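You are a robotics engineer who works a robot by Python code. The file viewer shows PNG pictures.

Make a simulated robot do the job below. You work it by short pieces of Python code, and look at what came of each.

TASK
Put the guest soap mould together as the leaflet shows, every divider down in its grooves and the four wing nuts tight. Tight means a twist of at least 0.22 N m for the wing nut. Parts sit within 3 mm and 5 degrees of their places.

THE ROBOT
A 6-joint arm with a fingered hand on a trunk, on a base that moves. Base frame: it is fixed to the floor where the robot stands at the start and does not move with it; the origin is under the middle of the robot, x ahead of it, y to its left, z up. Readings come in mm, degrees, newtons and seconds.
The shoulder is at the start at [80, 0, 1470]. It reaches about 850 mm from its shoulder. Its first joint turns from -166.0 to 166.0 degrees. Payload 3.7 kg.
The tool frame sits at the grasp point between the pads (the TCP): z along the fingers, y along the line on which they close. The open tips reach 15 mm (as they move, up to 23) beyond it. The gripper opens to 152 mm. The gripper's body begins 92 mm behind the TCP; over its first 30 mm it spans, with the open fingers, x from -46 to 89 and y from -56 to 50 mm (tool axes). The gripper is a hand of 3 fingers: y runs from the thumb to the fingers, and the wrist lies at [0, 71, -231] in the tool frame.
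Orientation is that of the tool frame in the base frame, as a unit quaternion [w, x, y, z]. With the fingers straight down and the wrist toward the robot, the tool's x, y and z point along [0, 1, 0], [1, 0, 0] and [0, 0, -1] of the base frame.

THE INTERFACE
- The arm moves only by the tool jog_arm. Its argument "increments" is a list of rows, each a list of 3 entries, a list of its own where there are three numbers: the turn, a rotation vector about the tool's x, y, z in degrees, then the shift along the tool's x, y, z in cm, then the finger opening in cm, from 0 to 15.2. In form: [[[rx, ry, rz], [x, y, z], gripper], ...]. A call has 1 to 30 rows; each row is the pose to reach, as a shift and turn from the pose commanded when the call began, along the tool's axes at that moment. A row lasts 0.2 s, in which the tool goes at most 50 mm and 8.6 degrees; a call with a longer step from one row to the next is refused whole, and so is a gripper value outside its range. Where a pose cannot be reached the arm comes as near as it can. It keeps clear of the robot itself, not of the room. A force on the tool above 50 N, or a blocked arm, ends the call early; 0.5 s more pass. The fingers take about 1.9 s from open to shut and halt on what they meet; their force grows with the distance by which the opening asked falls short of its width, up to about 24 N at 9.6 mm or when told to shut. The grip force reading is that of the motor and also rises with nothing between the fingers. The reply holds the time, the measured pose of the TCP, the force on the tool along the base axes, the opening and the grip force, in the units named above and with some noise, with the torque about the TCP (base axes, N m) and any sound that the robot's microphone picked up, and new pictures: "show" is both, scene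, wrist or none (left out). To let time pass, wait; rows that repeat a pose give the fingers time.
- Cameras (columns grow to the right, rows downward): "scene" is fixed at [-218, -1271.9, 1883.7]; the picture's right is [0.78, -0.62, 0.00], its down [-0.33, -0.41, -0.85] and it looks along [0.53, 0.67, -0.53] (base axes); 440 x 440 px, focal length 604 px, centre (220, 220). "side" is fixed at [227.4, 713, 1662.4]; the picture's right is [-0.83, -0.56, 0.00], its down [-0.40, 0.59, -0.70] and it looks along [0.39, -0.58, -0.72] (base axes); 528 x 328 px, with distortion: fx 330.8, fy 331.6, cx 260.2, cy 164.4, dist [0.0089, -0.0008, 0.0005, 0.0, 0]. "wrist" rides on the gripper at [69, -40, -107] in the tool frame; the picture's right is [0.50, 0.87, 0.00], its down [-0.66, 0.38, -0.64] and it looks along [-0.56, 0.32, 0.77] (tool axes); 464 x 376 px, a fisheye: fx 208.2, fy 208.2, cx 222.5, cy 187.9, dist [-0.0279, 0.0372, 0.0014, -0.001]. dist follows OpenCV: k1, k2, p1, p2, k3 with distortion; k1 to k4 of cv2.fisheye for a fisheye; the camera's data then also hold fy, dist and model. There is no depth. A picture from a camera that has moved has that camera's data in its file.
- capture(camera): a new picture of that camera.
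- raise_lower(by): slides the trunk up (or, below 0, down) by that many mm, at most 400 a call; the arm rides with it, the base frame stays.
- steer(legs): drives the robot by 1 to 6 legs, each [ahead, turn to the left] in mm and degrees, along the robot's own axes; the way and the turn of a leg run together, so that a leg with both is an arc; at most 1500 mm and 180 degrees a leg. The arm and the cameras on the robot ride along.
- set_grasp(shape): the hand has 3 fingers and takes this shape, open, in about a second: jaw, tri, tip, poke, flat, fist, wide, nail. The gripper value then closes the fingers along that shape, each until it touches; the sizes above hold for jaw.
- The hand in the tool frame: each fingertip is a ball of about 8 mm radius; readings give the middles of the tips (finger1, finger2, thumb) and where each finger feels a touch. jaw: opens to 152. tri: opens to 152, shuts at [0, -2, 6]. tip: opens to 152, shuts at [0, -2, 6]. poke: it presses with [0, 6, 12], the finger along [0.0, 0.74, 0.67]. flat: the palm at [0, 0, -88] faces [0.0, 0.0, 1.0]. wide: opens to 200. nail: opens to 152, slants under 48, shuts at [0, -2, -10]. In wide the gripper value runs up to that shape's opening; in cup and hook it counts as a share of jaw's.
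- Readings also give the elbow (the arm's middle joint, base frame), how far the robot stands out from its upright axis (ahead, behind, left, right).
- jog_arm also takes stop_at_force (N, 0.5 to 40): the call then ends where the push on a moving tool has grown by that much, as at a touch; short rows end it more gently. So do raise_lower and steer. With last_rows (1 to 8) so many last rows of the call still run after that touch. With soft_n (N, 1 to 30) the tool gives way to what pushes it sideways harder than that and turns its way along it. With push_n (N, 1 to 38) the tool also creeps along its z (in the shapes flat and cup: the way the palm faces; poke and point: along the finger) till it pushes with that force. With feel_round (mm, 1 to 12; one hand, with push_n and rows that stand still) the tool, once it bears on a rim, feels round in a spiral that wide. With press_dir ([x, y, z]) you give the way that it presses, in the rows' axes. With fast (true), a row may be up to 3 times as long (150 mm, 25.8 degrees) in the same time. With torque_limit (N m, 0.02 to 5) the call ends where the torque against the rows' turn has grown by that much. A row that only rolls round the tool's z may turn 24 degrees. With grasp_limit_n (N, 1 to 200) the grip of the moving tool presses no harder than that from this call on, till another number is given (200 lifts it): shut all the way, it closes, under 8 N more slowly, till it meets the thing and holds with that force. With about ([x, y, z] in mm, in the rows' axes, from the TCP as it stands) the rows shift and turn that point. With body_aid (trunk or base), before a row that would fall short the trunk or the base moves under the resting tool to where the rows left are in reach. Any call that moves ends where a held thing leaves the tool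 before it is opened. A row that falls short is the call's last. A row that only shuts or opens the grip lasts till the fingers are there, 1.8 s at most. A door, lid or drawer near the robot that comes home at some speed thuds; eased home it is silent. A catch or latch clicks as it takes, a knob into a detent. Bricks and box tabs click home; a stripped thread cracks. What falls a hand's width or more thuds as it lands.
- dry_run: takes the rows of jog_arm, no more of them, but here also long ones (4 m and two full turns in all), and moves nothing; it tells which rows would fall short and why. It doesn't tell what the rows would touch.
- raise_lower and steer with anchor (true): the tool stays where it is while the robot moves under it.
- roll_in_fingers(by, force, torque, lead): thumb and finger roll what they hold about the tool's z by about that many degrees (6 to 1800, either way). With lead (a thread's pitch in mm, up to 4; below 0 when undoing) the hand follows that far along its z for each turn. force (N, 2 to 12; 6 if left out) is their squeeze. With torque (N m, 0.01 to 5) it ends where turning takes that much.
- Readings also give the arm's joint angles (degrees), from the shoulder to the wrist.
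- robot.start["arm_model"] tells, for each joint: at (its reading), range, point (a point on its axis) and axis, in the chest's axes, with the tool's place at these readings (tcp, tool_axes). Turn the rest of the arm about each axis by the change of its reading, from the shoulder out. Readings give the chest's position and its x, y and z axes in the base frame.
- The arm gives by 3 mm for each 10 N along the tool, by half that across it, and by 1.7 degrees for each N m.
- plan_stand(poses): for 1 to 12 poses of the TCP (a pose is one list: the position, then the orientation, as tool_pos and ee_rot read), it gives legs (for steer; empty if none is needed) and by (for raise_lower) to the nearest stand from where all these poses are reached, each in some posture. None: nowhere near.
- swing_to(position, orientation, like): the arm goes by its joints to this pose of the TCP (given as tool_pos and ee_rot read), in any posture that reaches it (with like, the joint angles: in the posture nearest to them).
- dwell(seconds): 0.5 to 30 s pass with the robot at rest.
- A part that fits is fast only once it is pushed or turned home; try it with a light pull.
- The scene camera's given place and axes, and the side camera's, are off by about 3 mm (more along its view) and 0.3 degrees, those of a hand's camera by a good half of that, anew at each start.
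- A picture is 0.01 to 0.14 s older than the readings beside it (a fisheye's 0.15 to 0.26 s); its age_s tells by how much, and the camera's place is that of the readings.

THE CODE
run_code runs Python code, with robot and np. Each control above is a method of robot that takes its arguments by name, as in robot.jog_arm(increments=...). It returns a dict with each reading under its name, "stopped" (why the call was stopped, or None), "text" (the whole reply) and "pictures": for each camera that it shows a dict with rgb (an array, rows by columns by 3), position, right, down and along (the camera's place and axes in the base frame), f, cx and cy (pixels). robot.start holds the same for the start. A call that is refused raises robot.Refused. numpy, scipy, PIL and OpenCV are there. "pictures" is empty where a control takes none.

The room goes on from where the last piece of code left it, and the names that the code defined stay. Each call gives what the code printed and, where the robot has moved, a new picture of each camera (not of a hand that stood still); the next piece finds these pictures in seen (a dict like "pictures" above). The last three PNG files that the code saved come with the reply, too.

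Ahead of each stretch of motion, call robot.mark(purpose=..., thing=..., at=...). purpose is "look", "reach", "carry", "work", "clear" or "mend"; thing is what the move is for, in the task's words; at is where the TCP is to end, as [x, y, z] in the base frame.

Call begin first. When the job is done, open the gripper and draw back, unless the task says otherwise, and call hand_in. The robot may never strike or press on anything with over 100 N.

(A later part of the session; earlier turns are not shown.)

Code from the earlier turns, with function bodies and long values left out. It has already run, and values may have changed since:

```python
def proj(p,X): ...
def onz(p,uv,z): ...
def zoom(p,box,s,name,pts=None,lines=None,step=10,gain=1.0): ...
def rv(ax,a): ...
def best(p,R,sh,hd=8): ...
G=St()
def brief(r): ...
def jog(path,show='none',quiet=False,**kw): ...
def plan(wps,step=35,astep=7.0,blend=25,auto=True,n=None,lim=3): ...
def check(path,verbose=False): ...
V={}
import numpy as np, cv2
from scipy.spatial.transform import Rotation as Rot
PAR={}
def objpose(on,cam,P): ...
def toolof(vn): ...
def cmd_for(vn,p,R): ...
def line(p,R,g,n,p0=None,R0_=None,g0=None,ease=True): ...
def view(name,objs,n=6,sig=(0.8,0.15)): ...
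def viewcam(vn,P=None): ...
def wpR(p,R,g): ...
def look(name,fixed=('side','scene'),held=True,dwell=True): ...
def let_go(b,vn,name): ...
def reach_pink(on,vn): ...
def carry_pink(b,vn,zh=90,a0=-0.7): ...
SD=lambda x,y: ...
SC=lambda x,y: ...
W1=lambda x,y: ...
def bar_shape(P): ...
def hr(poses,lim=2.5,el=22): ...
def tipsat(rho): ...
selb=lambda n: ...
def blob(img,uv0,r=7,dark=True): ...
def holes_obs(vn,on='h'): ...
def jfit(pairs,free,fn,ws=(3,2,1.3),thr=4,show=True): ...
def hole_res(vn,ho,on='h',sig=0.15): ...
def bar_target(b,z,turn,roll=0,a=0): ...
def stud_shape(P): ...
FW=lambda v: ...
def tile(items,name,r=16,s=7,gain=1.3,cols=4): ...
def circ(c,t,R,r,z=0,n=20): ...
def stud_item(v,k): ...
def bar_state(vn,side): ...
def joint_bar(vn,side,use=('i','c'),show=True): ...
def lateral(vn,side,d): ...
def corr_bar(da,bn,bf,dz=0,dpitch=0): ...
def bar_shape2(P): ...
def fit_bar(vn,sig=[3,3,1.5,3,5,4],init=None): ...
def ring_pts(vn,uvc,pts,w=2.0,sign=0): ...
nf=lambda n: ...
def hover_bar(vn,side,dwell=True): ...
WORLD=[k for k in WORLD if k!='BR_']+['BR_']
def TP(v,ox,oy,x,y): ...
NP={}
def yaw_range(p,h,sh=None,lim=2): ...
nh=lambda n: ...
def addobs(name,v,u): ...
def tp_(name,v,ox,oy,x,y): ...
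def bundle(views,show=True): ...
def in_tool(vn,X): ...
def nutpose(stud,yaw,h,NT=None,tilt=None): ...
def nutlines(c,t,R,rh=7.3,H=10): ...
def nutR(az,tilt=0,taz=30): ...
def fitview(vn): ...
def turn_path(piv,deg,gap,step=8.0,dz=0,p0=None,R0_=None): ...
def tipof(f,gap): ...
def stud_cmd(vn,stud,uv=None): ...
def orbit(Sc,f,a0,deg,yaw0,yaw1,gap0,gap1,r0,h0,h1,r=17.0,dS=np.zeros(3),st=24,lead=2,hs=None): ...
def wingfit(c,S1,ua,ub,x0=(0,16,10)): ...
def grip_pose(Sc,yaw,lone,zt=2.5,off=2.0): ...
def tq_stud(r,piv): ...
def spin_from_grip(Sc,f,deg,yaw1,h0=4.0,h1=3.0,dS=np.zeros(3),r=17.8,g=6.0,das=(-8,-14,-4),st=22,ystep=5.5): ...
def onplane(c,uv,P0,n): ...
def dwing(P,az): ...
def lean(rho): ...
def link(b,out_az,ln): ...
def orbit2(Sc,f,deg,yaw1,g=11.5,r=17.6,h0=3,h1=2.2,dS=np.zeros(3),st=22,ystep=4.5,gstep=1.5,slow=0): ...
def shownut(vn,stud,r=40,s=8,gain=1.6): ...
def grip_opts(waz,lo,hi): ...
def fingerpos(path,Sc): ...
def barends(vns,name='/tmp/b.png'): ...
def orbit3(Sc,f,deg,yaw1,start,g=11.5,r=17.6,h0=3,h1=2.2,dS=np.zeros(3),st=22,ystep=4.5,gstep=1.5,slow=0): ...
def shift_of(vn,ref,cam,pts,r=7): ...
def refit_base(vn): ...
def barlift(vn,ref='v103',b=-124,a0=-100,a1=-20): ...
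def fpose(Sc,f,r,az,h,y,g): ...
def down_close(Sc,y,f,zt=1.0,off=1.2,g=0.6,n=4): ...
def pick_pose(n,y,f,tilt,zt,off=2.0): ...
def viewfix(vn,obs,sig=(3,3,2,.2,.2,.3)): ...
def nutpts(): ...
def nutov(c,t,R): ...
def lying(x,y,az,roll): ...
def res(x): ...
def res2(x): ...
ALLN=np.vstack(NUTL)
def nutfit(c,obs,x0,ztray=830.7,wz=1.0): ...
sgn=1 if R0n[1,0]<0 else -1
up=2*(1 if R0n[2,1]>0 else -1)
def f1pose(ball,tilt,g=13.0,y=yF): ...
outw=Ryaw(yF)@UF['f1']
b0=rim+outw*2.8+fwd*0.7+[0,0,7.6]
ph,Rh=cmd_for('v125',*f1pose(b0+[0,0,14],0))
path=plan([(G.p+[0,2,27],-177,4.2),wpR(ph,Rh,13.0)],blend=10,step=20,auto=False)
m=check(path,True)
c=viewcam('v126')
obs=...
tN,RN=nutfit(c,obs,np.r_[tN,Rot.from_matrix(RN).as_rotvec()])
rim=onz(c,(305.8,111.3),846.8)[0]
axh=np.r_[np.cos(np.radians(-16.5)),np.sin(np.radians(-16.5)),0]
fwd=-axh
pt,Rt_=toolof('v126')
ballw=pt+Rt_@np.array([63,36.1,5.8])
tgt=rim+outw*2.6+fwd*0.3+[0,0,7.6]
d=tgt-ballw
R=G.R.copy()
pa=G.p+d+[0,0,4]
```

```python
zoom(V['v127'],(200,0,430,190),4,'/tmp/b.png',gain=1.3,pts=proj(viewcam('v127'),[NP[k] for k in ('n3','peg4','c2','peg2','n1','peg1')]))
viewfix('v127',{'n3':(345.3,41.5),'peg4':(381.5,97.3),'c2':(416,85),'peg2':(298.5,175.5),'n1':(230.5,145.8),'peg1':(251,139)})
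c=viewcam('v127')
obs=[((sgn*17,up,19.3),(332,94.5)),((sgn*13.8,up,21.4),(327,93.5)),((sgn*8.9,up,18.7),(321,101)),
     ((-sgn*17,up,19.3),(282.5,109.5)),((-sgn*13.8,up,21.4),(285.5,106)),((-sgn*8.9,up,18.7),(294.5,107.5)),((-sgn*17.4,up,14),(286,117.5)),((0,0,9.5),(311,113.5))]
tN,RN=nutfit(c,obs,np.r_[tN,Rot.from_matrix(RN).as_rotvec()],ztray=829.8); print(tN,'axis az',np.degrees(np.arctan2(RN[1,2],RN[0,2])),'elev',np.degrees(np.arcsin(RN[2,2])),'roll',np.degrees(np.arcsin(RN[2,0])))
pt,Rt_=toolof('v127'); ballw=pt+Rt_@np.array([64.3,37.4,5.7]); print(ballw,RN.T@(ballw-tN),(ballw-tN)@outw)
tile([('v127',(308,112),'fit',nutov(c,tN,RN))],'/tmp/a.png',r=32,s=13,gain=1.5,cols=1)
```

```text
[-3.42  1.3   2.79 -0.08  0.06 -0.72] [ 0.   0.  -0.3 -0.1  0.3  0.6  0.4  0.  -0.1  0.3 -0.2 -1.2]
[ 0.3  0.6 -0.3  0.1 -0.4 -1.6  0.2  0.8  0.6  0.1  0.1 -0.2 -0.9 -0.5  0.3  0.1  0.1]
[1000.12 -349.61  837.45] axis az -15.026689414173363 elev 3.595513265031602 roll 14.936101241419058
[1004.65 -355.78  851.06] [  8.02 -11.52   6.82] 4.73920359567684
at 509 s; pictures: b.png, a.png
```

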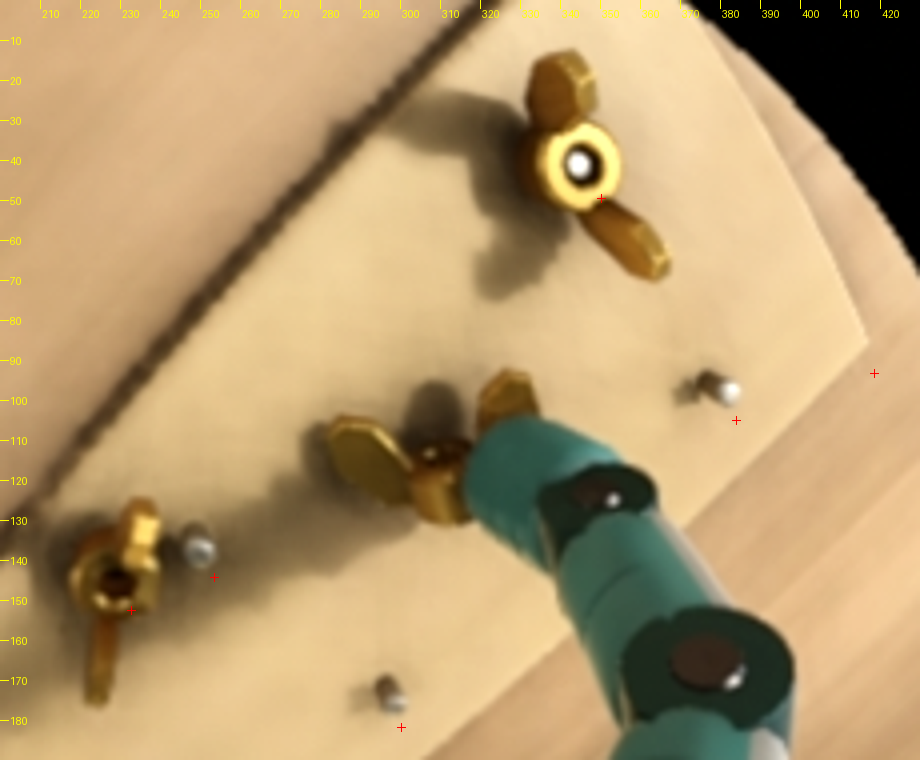

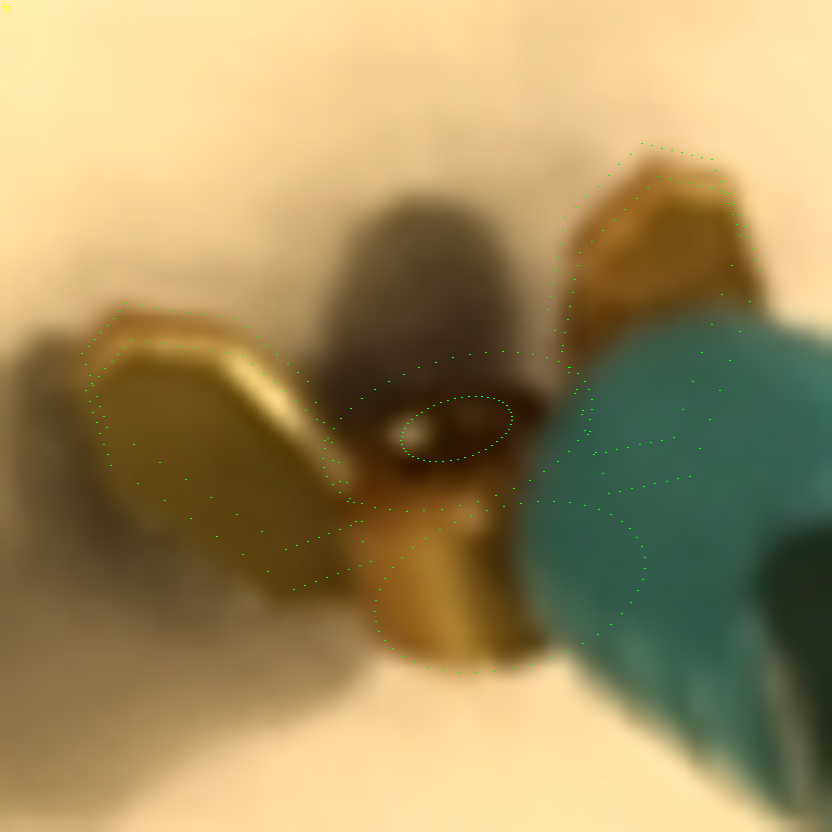

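```python
R=G.R.copy(); p1=G.p.copy()-outw*0.0
path=[(p1-outw*0.5,R,13.0),(p1-outw*1.0,R,13.0)]+[(p1-outw*1.0+fwd*x+[0,0,z],R,13.0) for x,z in zip(np.linspace(0.9,9,10),np.linspace(0,0.6,10))]
r=jog(path,push_n=2.5)
look('v128',held=False,fixed=()); brief(G.last)
tile([('v127',(312,112),'v127',[]),('v128',(312,112),'v128',[])],'/tmp/a.png',r=36,s=9,gain=1.4,cols=2)
```

```text
t 512.3 stop None pos [1018.9, -281.5, 854.3] yaw -165.05 zax [-0.   -0.01 -1.  ] F [0.5, -1.1, 3.0] T [-0.18, 0.01, -0.01] gap 131.1 gf 0.2
    fingertips: [[63.2, 37.1, 5.6], [-62.7, 36.5, 7.1], [-0.1, -73.7, 5.2]] | touch: [[66.2, 34.4, 12.8], -, -] | joint angles: [17.3, 65.0, 0.0, 39.8, 14.1, -67.5, 157.9] | joints allow a turn about the tool's z of: [10.0, -20.0] | chest position: [288.1, -253.6, 1163.6]
    cmd-meas [0. 0. 0.] [0. 0. 0.]
t 512.8 stop None pos [1018.7, -281.5, 854.3] yaw -165.05 zax [-0.   -0.01 -1.  ] F [0.0, -1.1, 2.7] T [-0.21, 0.07, 0.01] gap 131.1 gf 0.1
    mean force: [0.17, -1.19, 2.71] | fingertips: [[63.2, 37.1, 5.6], [-62.7, 36.5, 7.1], [-0.1, -73.7, 5.2]] | touch: [[66.3, 34.1, 13.2], -, -] | joint angles: [17.3, 65.0, 0.0, 39.8, 14.1, -67.5, 158.0] | chest position: [288.1, -253.6, 1163.7]
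at 513 s; pictures: scene, wrist, side, a.png
```

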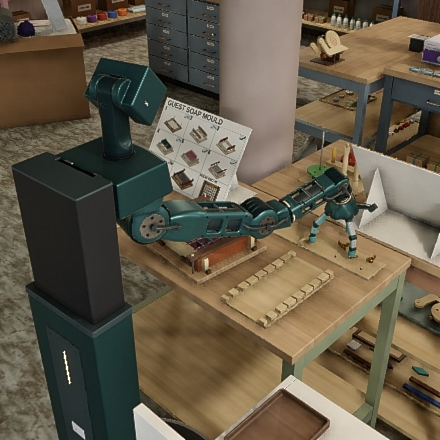

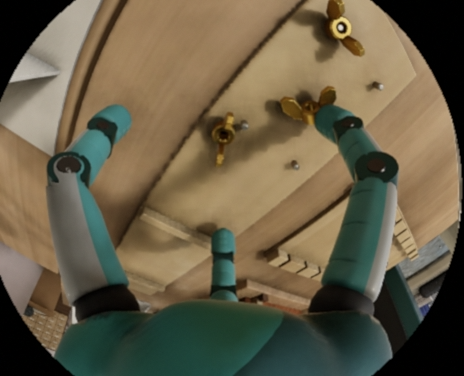

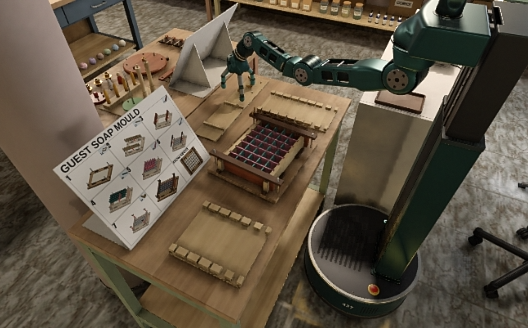

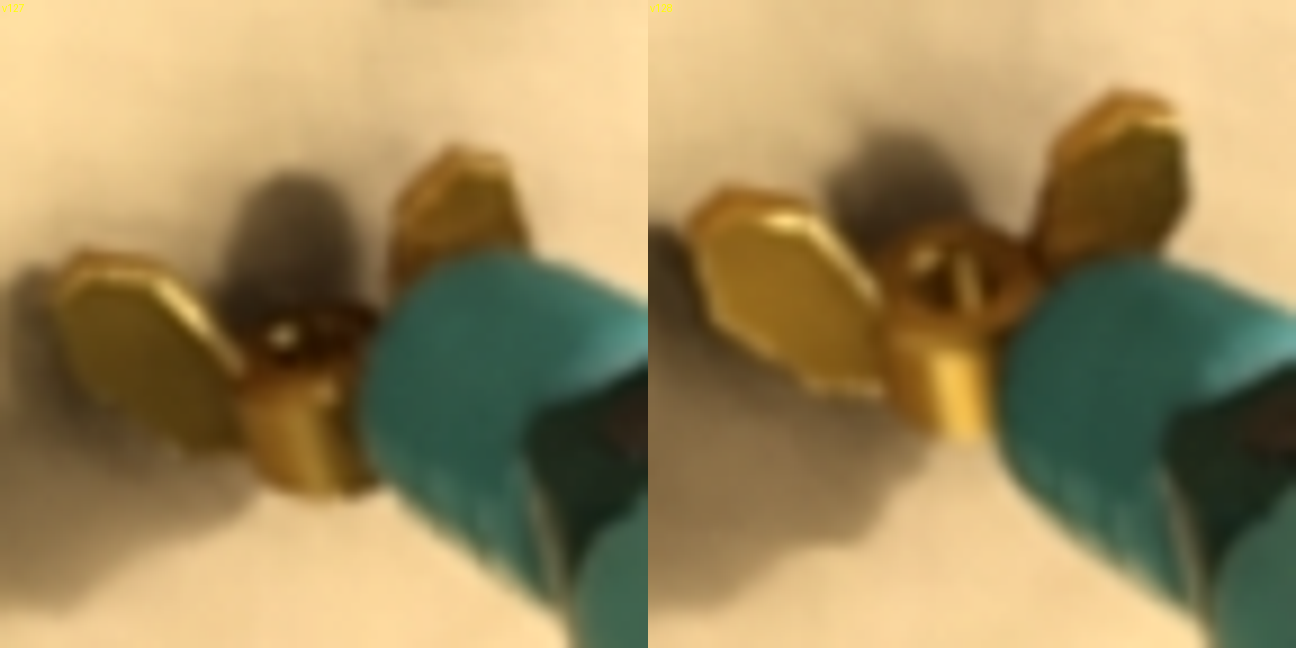

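```python
R=G.R.copy(); p1=G.p.copy()
path=[(p1+outw*0.08*i+fwd*x+[0,0,z],R,13.0) for i,(x,z) in enumerate(zip(np.linspace(0.9,10,11),[0,0,0,0,-0.1,-0.2,-0.4,-0.6,-0.9,-1.2,-1.5]))]
r=jog(path,push_n=2.2)
look('v129',held=False,fixed=()); brief(G.last)
tile([('v128',(312,112),'v128',[]),('v129',(312,108),'v129',[])],'/tmp/a.png',r=36,s=9,gain=1.4,cols=2)
```

```text
t 515.4 stop None pos [1008.6, -279.4, 851.6] yaw -165.21 zax [-0. -0. -1.] F [-0.6, -0.4, 0.4] T [-0.04, 0.02, -0.04] gap 130.6 gf 0.0
    fingertips: [[64.1, 37.3, 5.6], [-62.7, 36.5, 7.1], [-0.1, -73.7, 5.2]] | touch: [[65.0, 30.8, 9.6], -, -] | joint angles: [17.3, 61.4, 0.0, 47.4, 13.9, -71.3, 159.2] | joints allow a turn about the tool's z of: [10.0, -30.0] | chest position: [288.3, -253.5, 1163.6]
    cmd-meas [0. 0. 0.] [0. 0. 0.]
t 515.9 stop None pos [1008.5, -279.6, 851.6] yaw -165.21 zax [-0. -0. -1.] F [-0.9, 0.6, 0.9] T [-0.03, 0.02, -0.07] gap 130.7 gf 0.1
    mean force: [-0.51, -0.22, 0.64] | fingertips: [[64.1, 37.3, 5.6], [-62.7, 36.5, 7.1], [-0.1, -73.7, 5.2]] | touch: [[65.4, 30.9, 9.6], -, -] | joint angles: [17.4, 61.4, 0.0, 47.3, 13.9, -71.3, 159.2] | chest position: [288.3, -253.5, 1163.7]
at 516 s; pictures: scene, wrist, side, a.png
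```

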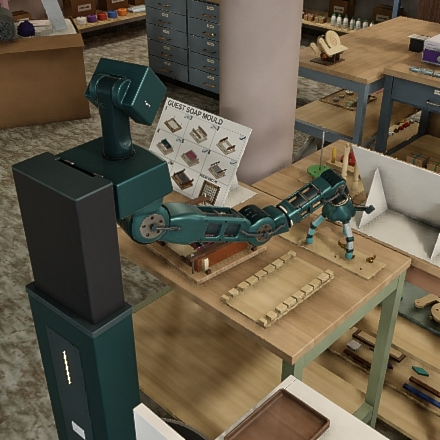

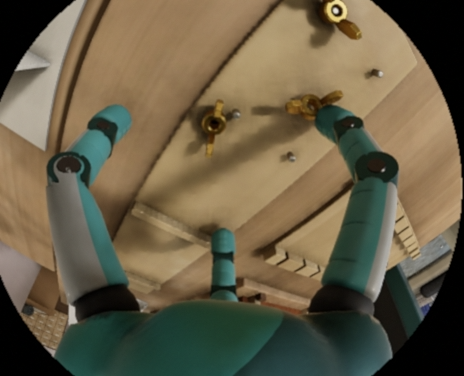

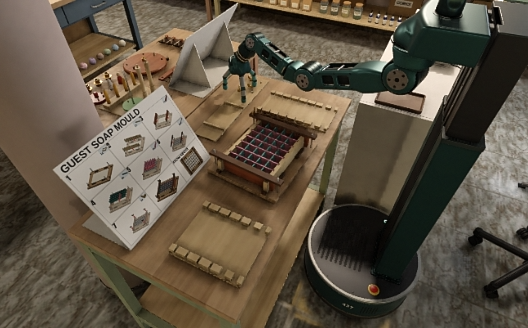

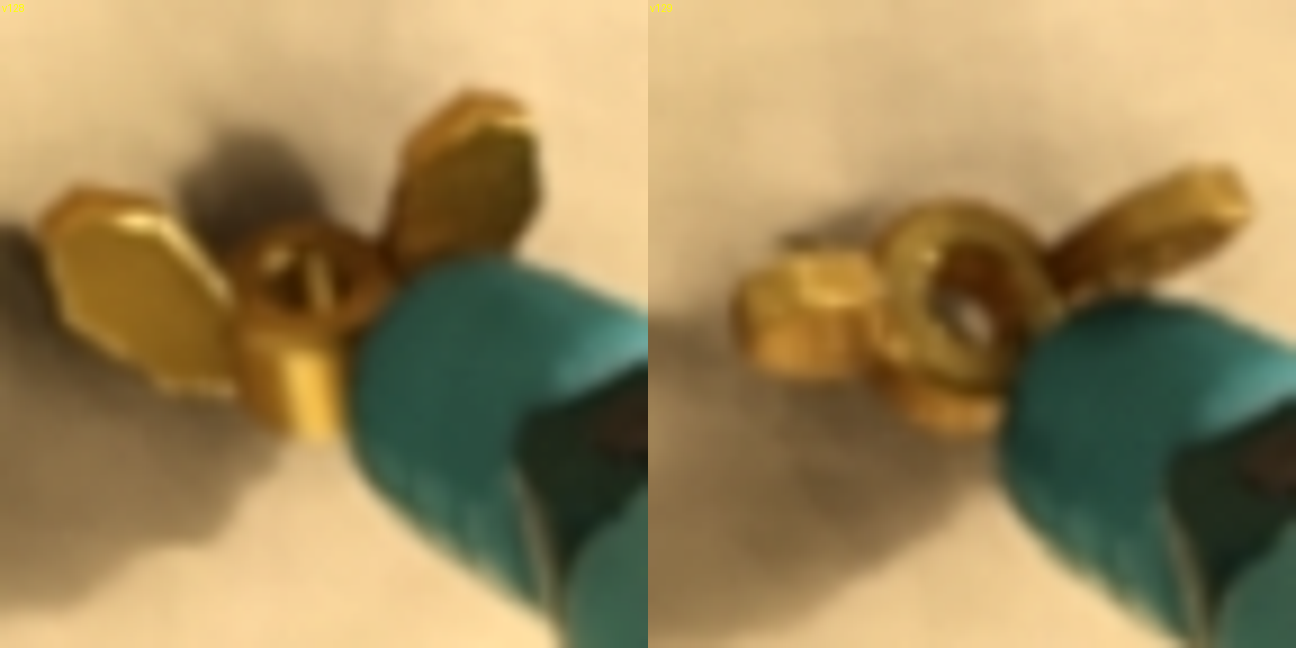

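```python
viewfix('v129',{'n3':(335,11),'peg4':(378,73),'c2':(417,62),'peg2':(292,157),'n1':(214.5,123.5),'peg1':(236.3,115)})
c=viewcam('v129'); z=lambda X,Y:(276+(X-648)/9,72+Y/9)
obs=[((sgn*15.4,0,20.4),z(1225,185)),((-sgn*15.4,0,20.4),z(765,285)),((-sgn*8.9,0,18.7),z(850,275)),((0,0,9.5),z(968,295)),((sgn*8.9,0,18.7),z(1140,215))]
t1,R1=nutfit(c,obs,np.r_[tN,Rot.from_matrix(rv(np.cross(axh,[0,0,1]),55)@RN).as_rotvec()],ztray=829.8); el=np.degrees(np.arcsin(R1[2,2])); print(t1,'elev',el)
if el>54:
    R=G.R.copy(); p1=G.p.copy()
    path=[(p1+fwd*x+[0,0,z_],R,13.0) for x,z_ in ((1.5,0),(3,0),(4.5,0.3),(6.5,1),(9,3),(11,8),(12,16),(12,24))]
    r=jog(path)
    look('v130',held=False,fixed=()); brief(G.last)
    zoom(V['v130'],(230,30,370,150),7,'/tmp/a.png',gain=1.4)
```

```text
[-2.32  0.13  3.6   0.07 -0.01 -0.53] [ 0.1 -0.5  0.2 -0.4 -1.   1.  -0.5  1.   0.1  0.2  0.3 -0.3]
[-1.3  0.5  0.1  0.   1.3 -0.4  1.  -0.5 -2.5  0.2  0.5]
[ 992.37 -348.99  835.3 ] elev 49.27338873405014
at 516 s; pictures: none, as the robot has not moved
```

```python
view('v129b',WORLD,n=16)
items=[('v129b',(313,105),'fit',nutov(c,t1,R1)),('v129b',(313,105),'raw',[])]
hc=t1+R1@[0,0,9.5]
for dphi in (12,24):
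    R2=rv(np.cross(axh,[0,0,1]),dphi)@R1; t2=hc-R2@[0,0,9.5]; lo=(ALLN@R2.T+t2)[:,2].min()
    hc2=onz(c,proj(c,hc)[0],hc[2]-(lo-829.8))[0]; t2=hc2-R2@[0,0,9.5]
    items.append(('v129b',(313,105),'%d'%np.degrees(np.arcsin(R2[2,2])),nutov(c,t2,R2)))
tile(items,'/tmp/a.png',r=34,s=9,gain=1.5,cols=2)
pt,Rt_=toolof('v129'); print(RN[:,2],R1[:,2],R1.T@(pt+Rt_@np.array([65.2,30.9,9.6])-t1),(pt+Rt_@np.array([65.2,30.9,9.6])))
```

```text
[ 0.96 -0.26  0.06] [ 0.62 -0.19  0.76] [ 2.16 -6.31  7.91] [ 992.21 -350.11  845.59]
at 516 s; pictures: a.png
```

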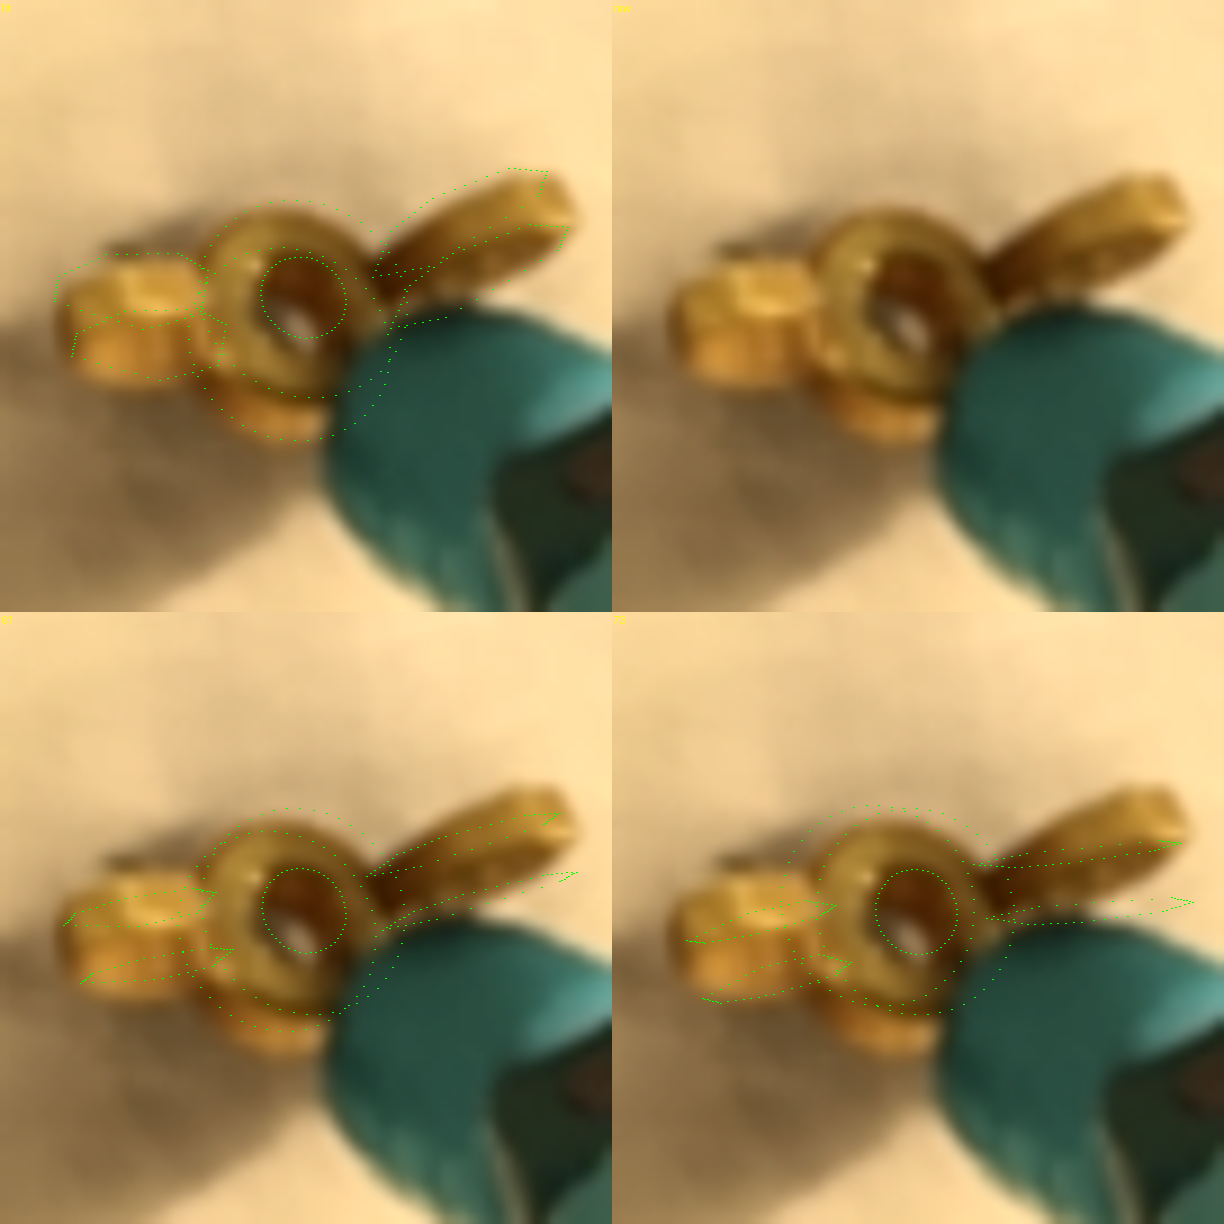

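```python
R=G.R.copy(); p1=G.p.copy()
path=[(p1+fwd*x+[0,0,z_],R,13.0) for x,z_ in zip(np.linspace(0.7,5.2,7),np.linspace(-0.35,-2.3,7))]
r=jog(path,push_n=1.5)
look('v130',held=False,fixed=()); brief(G.last)
tile([('v129',(312,108),'v129',[]),('v130',(312,108),'v130',[])],'/tmp/a.png',r=36,s=9,gain=1.4,cols=2)
```

```text
t 517.7 stop None pos [1002.5, -278.7, 847.6] yaw -165.21 zax [-0. -0. -1.] F [0.0, 0.7, 0.0] T [0.02, -0.06, 0.0] gap 130.7 gf 0.1
    fingertips: [[63.0, 36.8, 6.1], [-62.7, 36.5, 7.1], [-0.1, -73.7, 5.2]] | joint angles: [17.2, 59.8, 0.0, 49.9, 13.8, -72.2, 159.6] | joints allow a turn about the tool's z of: [10.0, -30.0] | chest position: [288.4, -253.5, 1163.6]
    cmd-meas [0. 0. 0.] [0. 0. 0.]
t 518.3 stop None pos [1002.6, -278.6, 847.6] yaw -165.21 zax [-0. -0. -1.] F [-0.3, -0.3, 0.6] T [0.0, -0.01, -0.03] gap 130.7 gf 0.2
    mean force: [-0.53, 0.14, 0.08] | fingertips: [[63.0, 36.8, 6.1], [-62.7, 36.5, 7.1], [-0.1, -73.7, 5.2]] | joint angles: [17.2, 59.8, 0.0, 49.9, 13.9, -72.2, 159.5] | chest position: [288.5, -253.5, 1163.6]
at 518 s; pictures: scene, wrist, side, a.png
```

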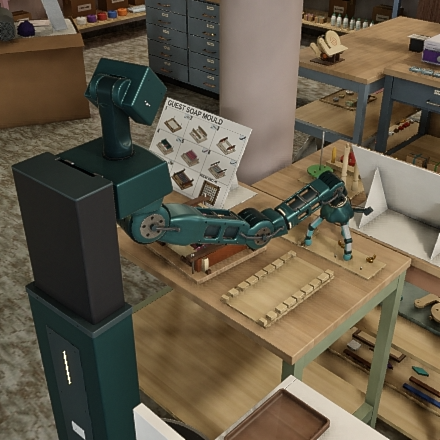

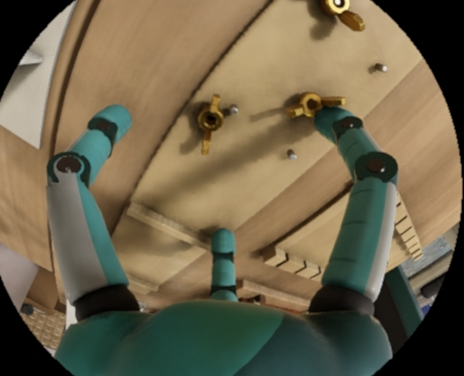

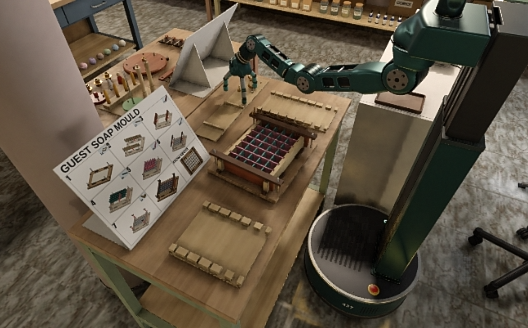

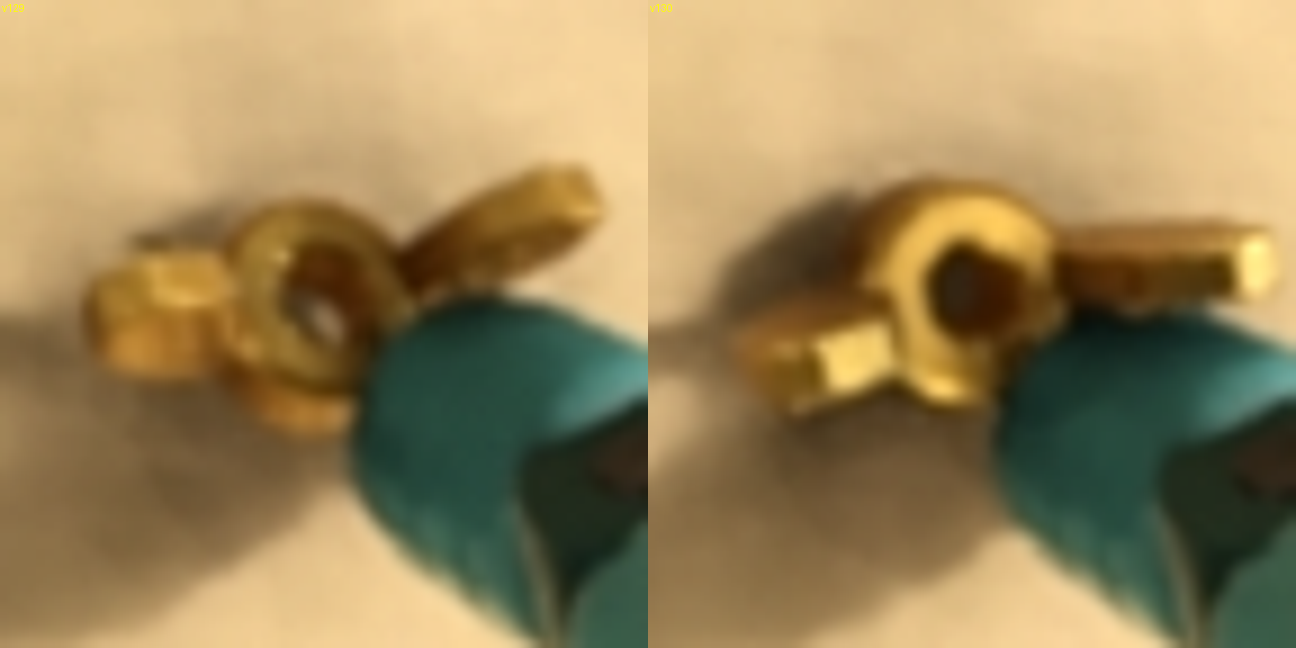

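```python
viewfix('v130',{'n3':(338.3,3),'peg4':(383,68),'peg2':(292.5,155.3),'n1':(211.5,119.5),'peg1':(234.7,110.3)})
c=viewcam('v130'); N=onz(c,(311.8,104.3),840.4)[0]; print(N); w=wingfit(c,N,(343.3,101.5),(293,114)); print(w)
NP['n2']=N; print(grip_opts(w[0][0],-200,-60))
for y,f in grip_opts(w[0][0],-200,-60):
    for tl in (0,1,2,3,4): 
        m,q=best(*pick_pose('n2',y,f,tl,3),G.sh,G.hd); m2,q2=best(*pick_pose('n2',y,f,tl,35),G.sh,G.hd); print(y,f,tl,None if q is None else q.round(),round(m2,1))
```

```text
[-3.54 -0.15  2.89  0.01  0.   -0.16] [ 0.1 -0.7 -0.4  0.2 -0.3  0.9  0.2 -0.1  0.2 -0.1]
[ 996.04 -348.09  840.4 ]
(array([245.3,  16.1,   8.8]), array([-1.81,  1.76, -1.42,  1.9 ]))
[(-84.7, 'f1'), (-144.7, 'f2')]
-84.7 f1 0 None -99
-84.7 f1 1 None -99
-84.7 f1 2 None -99
-84.7 f1 3 None -99
-84.7 f1 4 None -99
-144.7 f2 0 [ 26.  68.  31.  31. -73. 128.] 33.5
-144.7 f2 1 [ 27.  66.  35.  31. -74. 128.] 35.8
-144.7 f2 2 [ 27.  64.  39.  31. -75. 129.] 35.0
-144.7 f2 3 [ 27.  63.  42.  31. -76. 129.] 34.5
-144.7 f2 4 [ 27.  61.  45.  31. -76. 129.] 34.0
at 518 s; pictures: none, as the robot has not moved
```

```python
NP['n2']=N+fwd*1.5
ph,Rh=cmd_for('v130',*pick_pose('n2',-145,'f2',1.5,33))
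p1=G.p.copy(); R=G.R.copy()
pre=[(p1+fwd*2.5,R,13.0),(p1+fwd*6+[0,0,2],R,13.0),(p1+fwd*9+[0,0,10],R,13.0),(p1+fwd*9+[0,0,22],R,13.0)]
sv=(G.p.copy(),G.R.copy()); G.p=pre[-1][0]
rest_=plan([(G.p+[0,-8,8],-163,11.6),wpR(ph,Rh,2.6)],blend=8,step=20,auto=False); G.p,G.R=sv
path=pre+rest_; m=check(path); assert m>2
robot.mark(purpose='reach',thing='second wing nut',at=[float(x) for x in ph+[0,0,-30]])
jog(path+[path[-1]]*3); look('v131',held=False); brief(G.last)
zoom(V['v131'],(150,70,320,220),6,'/tmp/a.png',gain=1.4,pts=proj(viewcam('v131'),[NP[k] for k in ('n3','peg4','peg2','n1','peg1','n2')]))
```

```text
rows 12 min margin 10.9
t 521.8 stop None pos [997.5, -349.9, 872.7] yaw -144.67 zax [ 0.03 -0.01 -1.  ] F [-1.0, -0.5, -0.3] T [0.01, -0.01, 0.0] gap 23.6 gf 0.1
    mean force: [0.68, 0.03, 0.22] | fingertips: [[18.1, 10.0, 6.2], [-18.0, 9.6, 5.7], [0.5, -22.1, 6.0]] | joint angles: [26.3, 66.0, 0.0, 41.1, 30.2, -79.0, 131.1] | joints allow a turn about the tool's z of: [30.0, -10.0] | chest position: [288.5, -253.5, 1163.7]
    cmd-meas [-1.14  0.1  -2.5 ] [-0.17  0.13 -0.23]
t 522.3 stop None pos [997.5, -349.9, 872.7] yaw -144.67 zax [ 0.03 -0.01 -1.  ] F [0.1, -0.4, 0.2] T [0.0, -0.03, 0.0] gap 24.1 gf 0.0
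    mean force: [0.07, 0.21, 0.02] | fingertips: [[17.9, 11.0, 6.8], [-17.6, 10.3, 6.3], [0.0, -20.7, 6.6]] | joint angles: [26.3, 66.0, 0.0, 41.1, 30.2, -79.0, 131.1] | chest position: [288.5, -253.5, 1163.6]
at 522 s; pictures: scene, wrist, side, a.png
```

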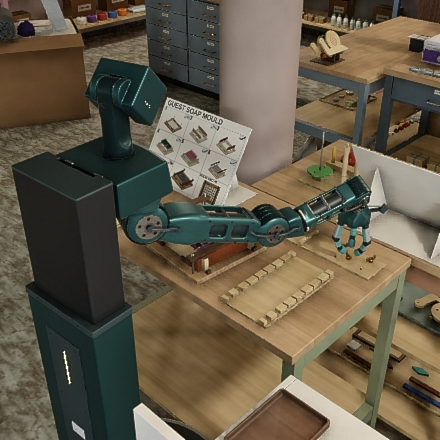

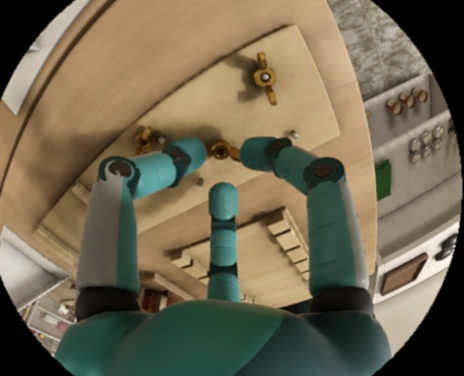

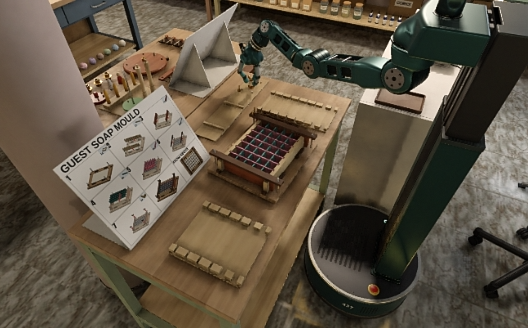

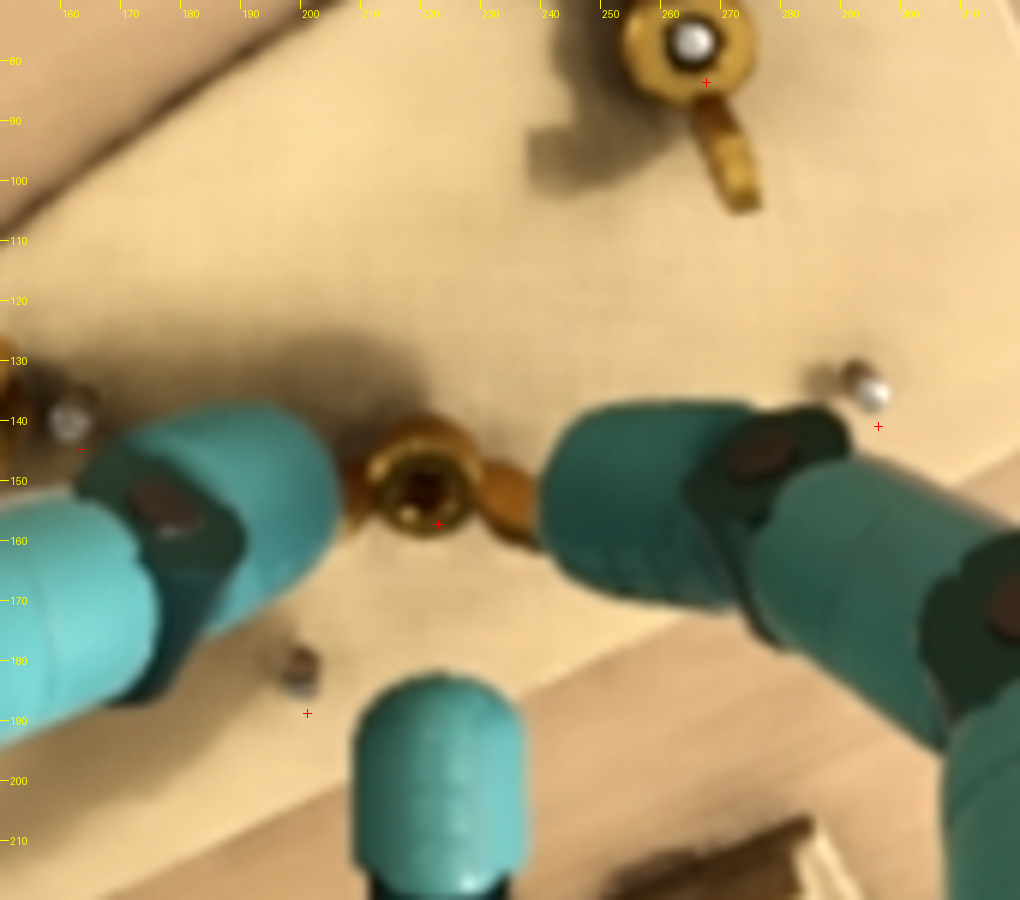

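```python
viewfix('v131',{'n3':(265.3,77),'peg4':(295.3,135.5),'peg2':(200.3,184),'peg1':(161.5,140.3),'c2':(339.5,133.5),'c1':(296,26)})
c=viewcam('v131'); N=onz(c,(220.6,151.8),840.4)[0]; print(N,in_tool('v131',N)); NP['n2']=N
print([np.degrees(np.arctan2(*(onz(c,u,z_)[0]-N)[[1,0]])) for u,z_ in (((236,147.3),835.5),((209,146.5),835.5))],(onz(c,(236,147.3),835.5)[0]-onz(c,(209,146.5),835.5)[0]))
pg,Rg=cmd_for('v131',*pick_pose('n2',-145,'f2',1.5,4.0,off=1.8)); print(pg,G.p)
pa=pg+[0,0,6]
path=line(pa,Rg,2.6,3); m=check(path+[(pg+[0,0,-5],Rg,2.6)]); assert m>1.5
jog(path,quiet=True)
r=jog(line(pg+[0,0,-5],Rg,2.6,8,ease=False),stop_at_force=3)
look('v132',held=False,fixed=()); brief(G.last)
zoom(V['v132'],(180,135,270,215),11,'/tmp/a.png',gain=1.4,step=5)
```

```text
[-4.06  0.65  1.66 -0.07  0.08 -0.13] [ 0.5  0.4 -0.1 -0.2 -0.4  0.2  0.4 -0.6  0.3  1.9 -4.4 -0.4]
[ 994.97 -346.96  840.4 ] [-1.92 -0.35 32.3 ]
[np.float64(-108.2070939202832), np.float64(52.05549830858513)] [ -9.51 -18.81   0.  ]
[ 997.83 -348.97  841.92] [ 996.36 -349.8   870.2 ]
rows 4 min margin 34.8
t 524.9 stop stopped in row 6: the force on the tool changed by as much as was asked; the commanded pose now lies on the row's line, as far along as the tool got pos [998.8, -348.5, 844.3] yaw -144.67 zax [ 0.03 -0.01 -1.  ] F [0.3, -0.3, -0.7] T [-0.02, 0.0, -0.04] gap 24.8 gf 0.1
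    fingertips: [[17.9, 11.0, 6.8], [-18.0, 10.9, 6.3], [0.0, -20.7, 6.6]] | touch: [-, [-14.7, 14.4, 16.5], -] | joint angles: [26.2, 65.1, 0.0, 37.2, 30.8, -74.8, 128.7] | joints allow a turn about the tool's z of: [30.0, -10.0] | chest position: [288.3, -253.5, 1163.6] | stopped in row 6: the force on the tool changed by as much as was asked; the commanded pose now lies on the row's line, as far along as the tool got
    cmd-meas [0. 0. 0.] [0. 0. 0.]
t 525.4 stop None pos [998.8, -348.5, 844.3] yaw -144.67 zax [ 0.03 -0.01 -1.  ] F [-0.3, 0.0, 1.4] T [-0.03, 0.05, 0.02] gap 24.8 gf 0.0
    mean force: [-0.08, 0.15, 0.29] | fingertips: [[17.9, 11.0, 6.8], [-18.0, 10.9, 6.3], [0.0, -20.7, 6.6]] | touch: [-, [-14.7, 13.2, 15.6], -] | joint angles: [26.2, 65.0, 0.0, 37.2, 30.8, -74.8, 128.7] | chest position: [288.4, -253.5, 1163.7]
at 525 s; pictures: scene, wrist, side, a.png
```

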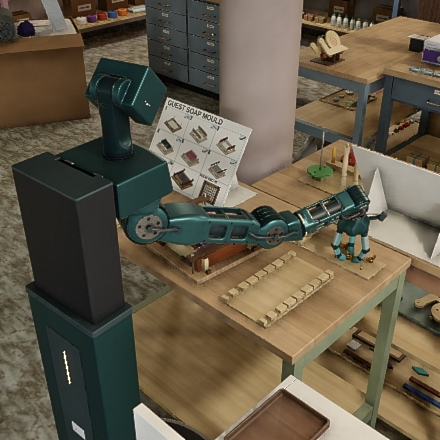

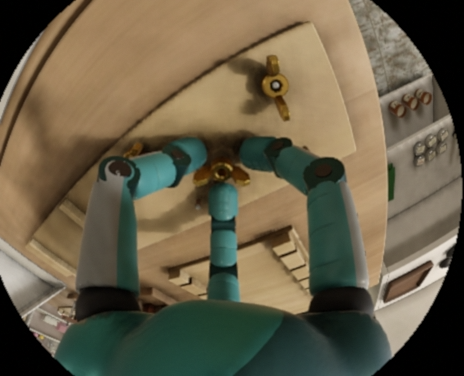

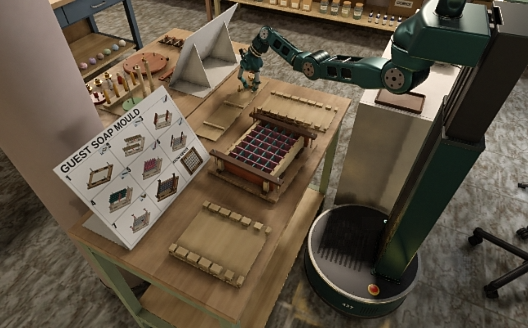

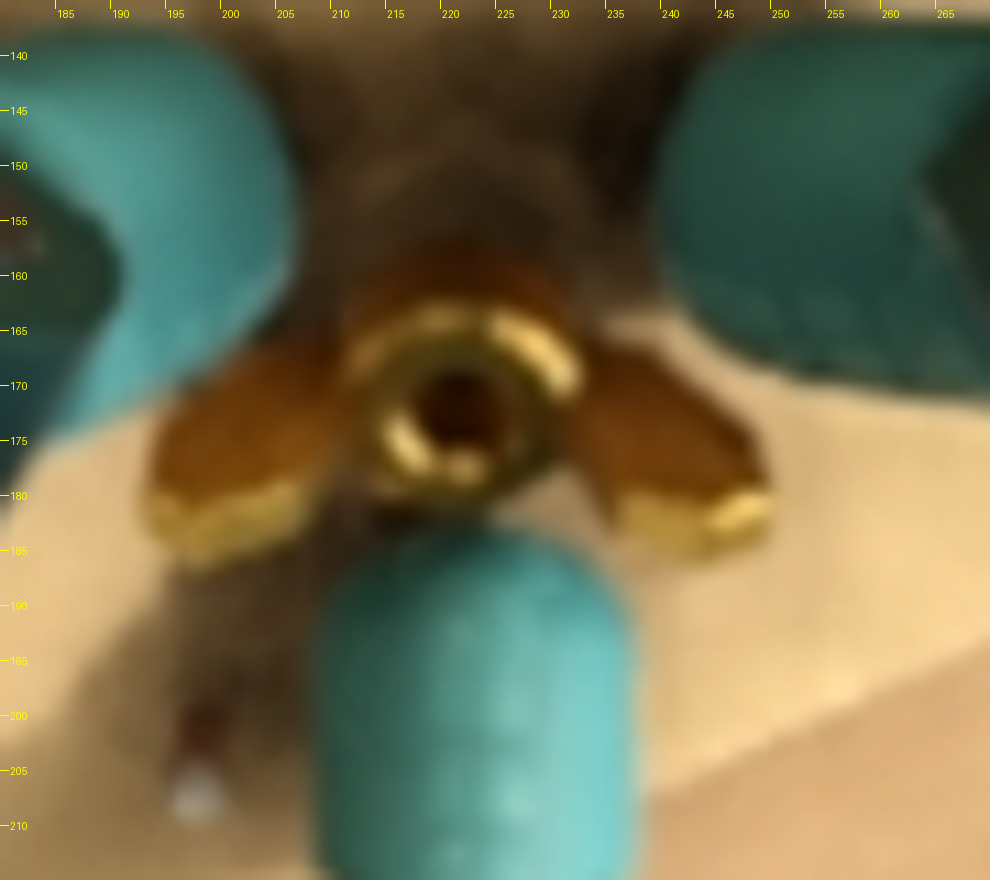

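```python
p0=G.p.copy(); R=G.R.copy()
r=jog([(p0+[0,0,-0.8],R,2.6)]*4+[(p0+[0,0,-0.8],R,0.0)]*5,push_n=4,grasp_limit_n=6)
look('v133',held=False,fixed=()); brief(G.last)
tile([('v132',(222,172),'v132',[]),('v133',(222,172),'v133',[])],'/tmp/a.png',r=36,s=9,gain=1.5,cols=2)
```

```text
t 527.7 stop None pos [998.5, -348.6, 843.9] yaw -144.67 zax [ 0.03 -0.01 -1.  ] F [0.0, 0.0, 4.0] T [-0.01, 0.08, 0.03] gap 9.0 gf 6.2
    mean force: [-1.08, 0.02, 4.05] | fingertips: [[8.9, 5.3, 5.1], [-15.1, 7.7, 5.5], [0.4, -12.8, 6.3]] | touch: [[3.8, 3.4, 6.3], [-11.0, 5.7, 9.2], [-1.4, -6.1, 4.9]] | joint angles: [26.2, 65.2, 0.0, 36.7, 30.8, -74.6, 128.5] | joints allow a turn about the tool's z of: [30.0, -10.0] | chest position: [288.7, -254.0, 1164.5]
    cmd-meas [0. 0. 0.] [0. 0. 0.]
t 528.2 stop None pos [998.5, -348.6, 843.9] yaw -144.67 zax [ 0.03 -0.01 -1.  ] F [-0.8, 0.7, 3.7] T [0.0, 0.07, 0.0] gap 8.8 gf 6.3
    mean force: [-1.23, -0.29, 3.41] | fingertips: [[9.0, 5.2, 5.5], [-15.1, 7.7, 5.5], [0.4, -12.8, 6.3]] | touch: [[3.7, 3.6, 5.4], [-10.9, 6.0, 9.3], [-0.8, -5.8, 5.4]] | joint angles: [26.2, 65.2, 0.0, 36.7, 30.9, -74.5, 128.5] | chest position: [288.8, -254.0, 1164.5]
at 528 s; pictures: scene, wrist, side, a.png
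```

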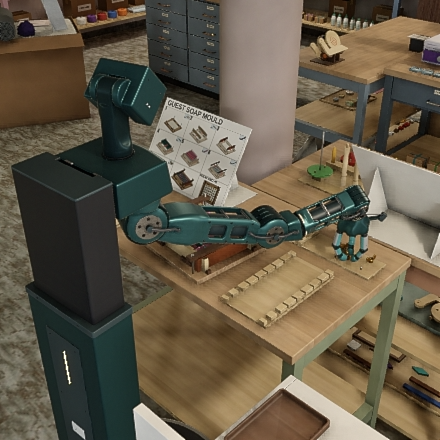

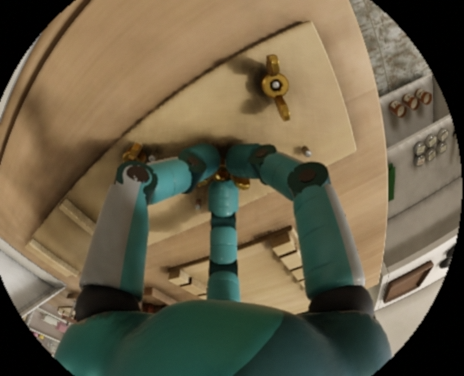

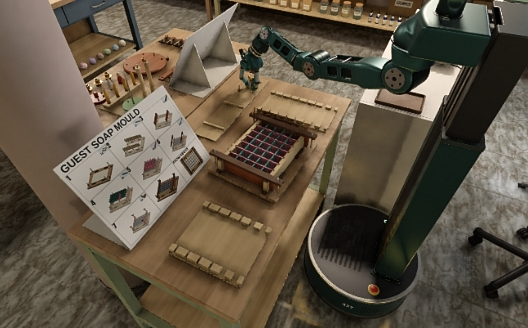

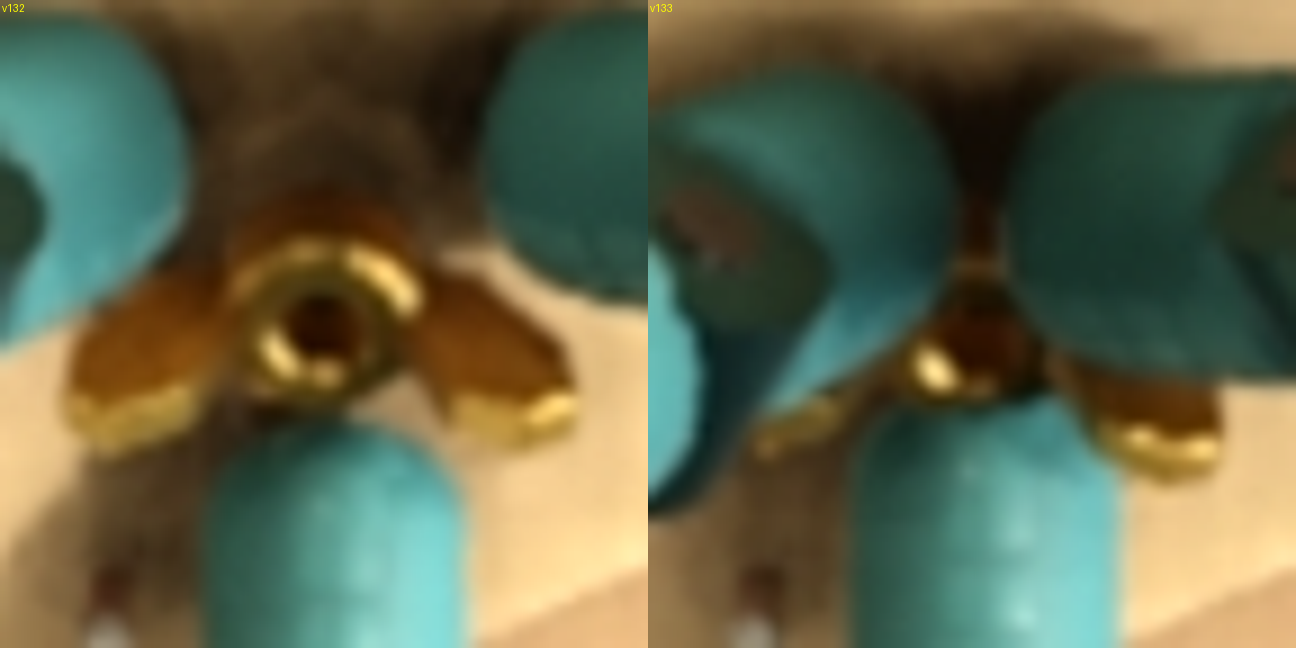

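```python
SNRw=objpose('SNR',None,PAR)[0]; print(SNRw)
robot.mark(purpose='carry',thing='second wing nut',at=[float(SNRw[0]),float(SNRw[1]),915.])
p0=G.p.copy(); R=G.R.copy()
r=jog([(p0+[0,0,z_],R,0.0) for z_ in (1.5,3.5,6,9,12,14)])
look('v134',held=False,fixed=()); brief(G.last)
view('v134b',WORLD,n=12)
tile([('v132',(222,172),'v132',[]),('v133',(222,172),'v133',[]),('v134b',(222,172),'v134',[])],'/tmp/a.png',r=32,s=7,gain=1.6,cols=3)
```

```text
[ 580.36 -129.2   908.14]
t 529.9 stop None pos [999.5, -348.7, 855.4] yaw -144.67 zax [ 0.03 -0.01 -1.  ] F [0.5, -0.4, 0.3] T [0.03, -0.02, 0.01] gap 8.9 gf 6.1
    fingertips: [[9.6, 5.5, 6.1], [-14.3, 8.1, 5.6], [0.4, -12.8, 6.3]] | touch: [[3.5, 4.3, 6.2], [-9.8, 3.4, 5.6], [-1.6, -6.3, 6.3]] | joint angles: [26.2, 65.4, 0.0, 39.0, 30.5, -76.6, 129.8] | joints allow a turn about the tool's z of: [30.0, -10.0] | chest position: [290.0, -254.5, 1164.9]
    cmd-meas [-1.   0.1  2.5] [0. 0. 0.]
t 530.4 stop None pos [999.5, -348.7, 855.4] yaw -144.67 zax [ 0.03 -0.01 -1.  ] F [0.8, -0.5, 0.1] T [-0.01, -0.01, 0.0] gap 8.8 gf 5.4
    mean force: [-0.05, -0.15, 0.05] | fingertips: [[9.6, 5.5, 6.1], [-14.3, 8.1, 5.6], [0.0, -11.0, 6.1]] | touch: [[3.7, 4.3, 6.2], [-10.5, 3.7, 6.0], [-0.8, -5.7, 5.8]] | joint angles: [26.2, 65.4, 0.0, 38.9, 30.5, -76.6, 129.8] | chest position: [290.0, -254.5, 1164.9]
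at 530 s; pictures: scene, wrist, side, a.png
```

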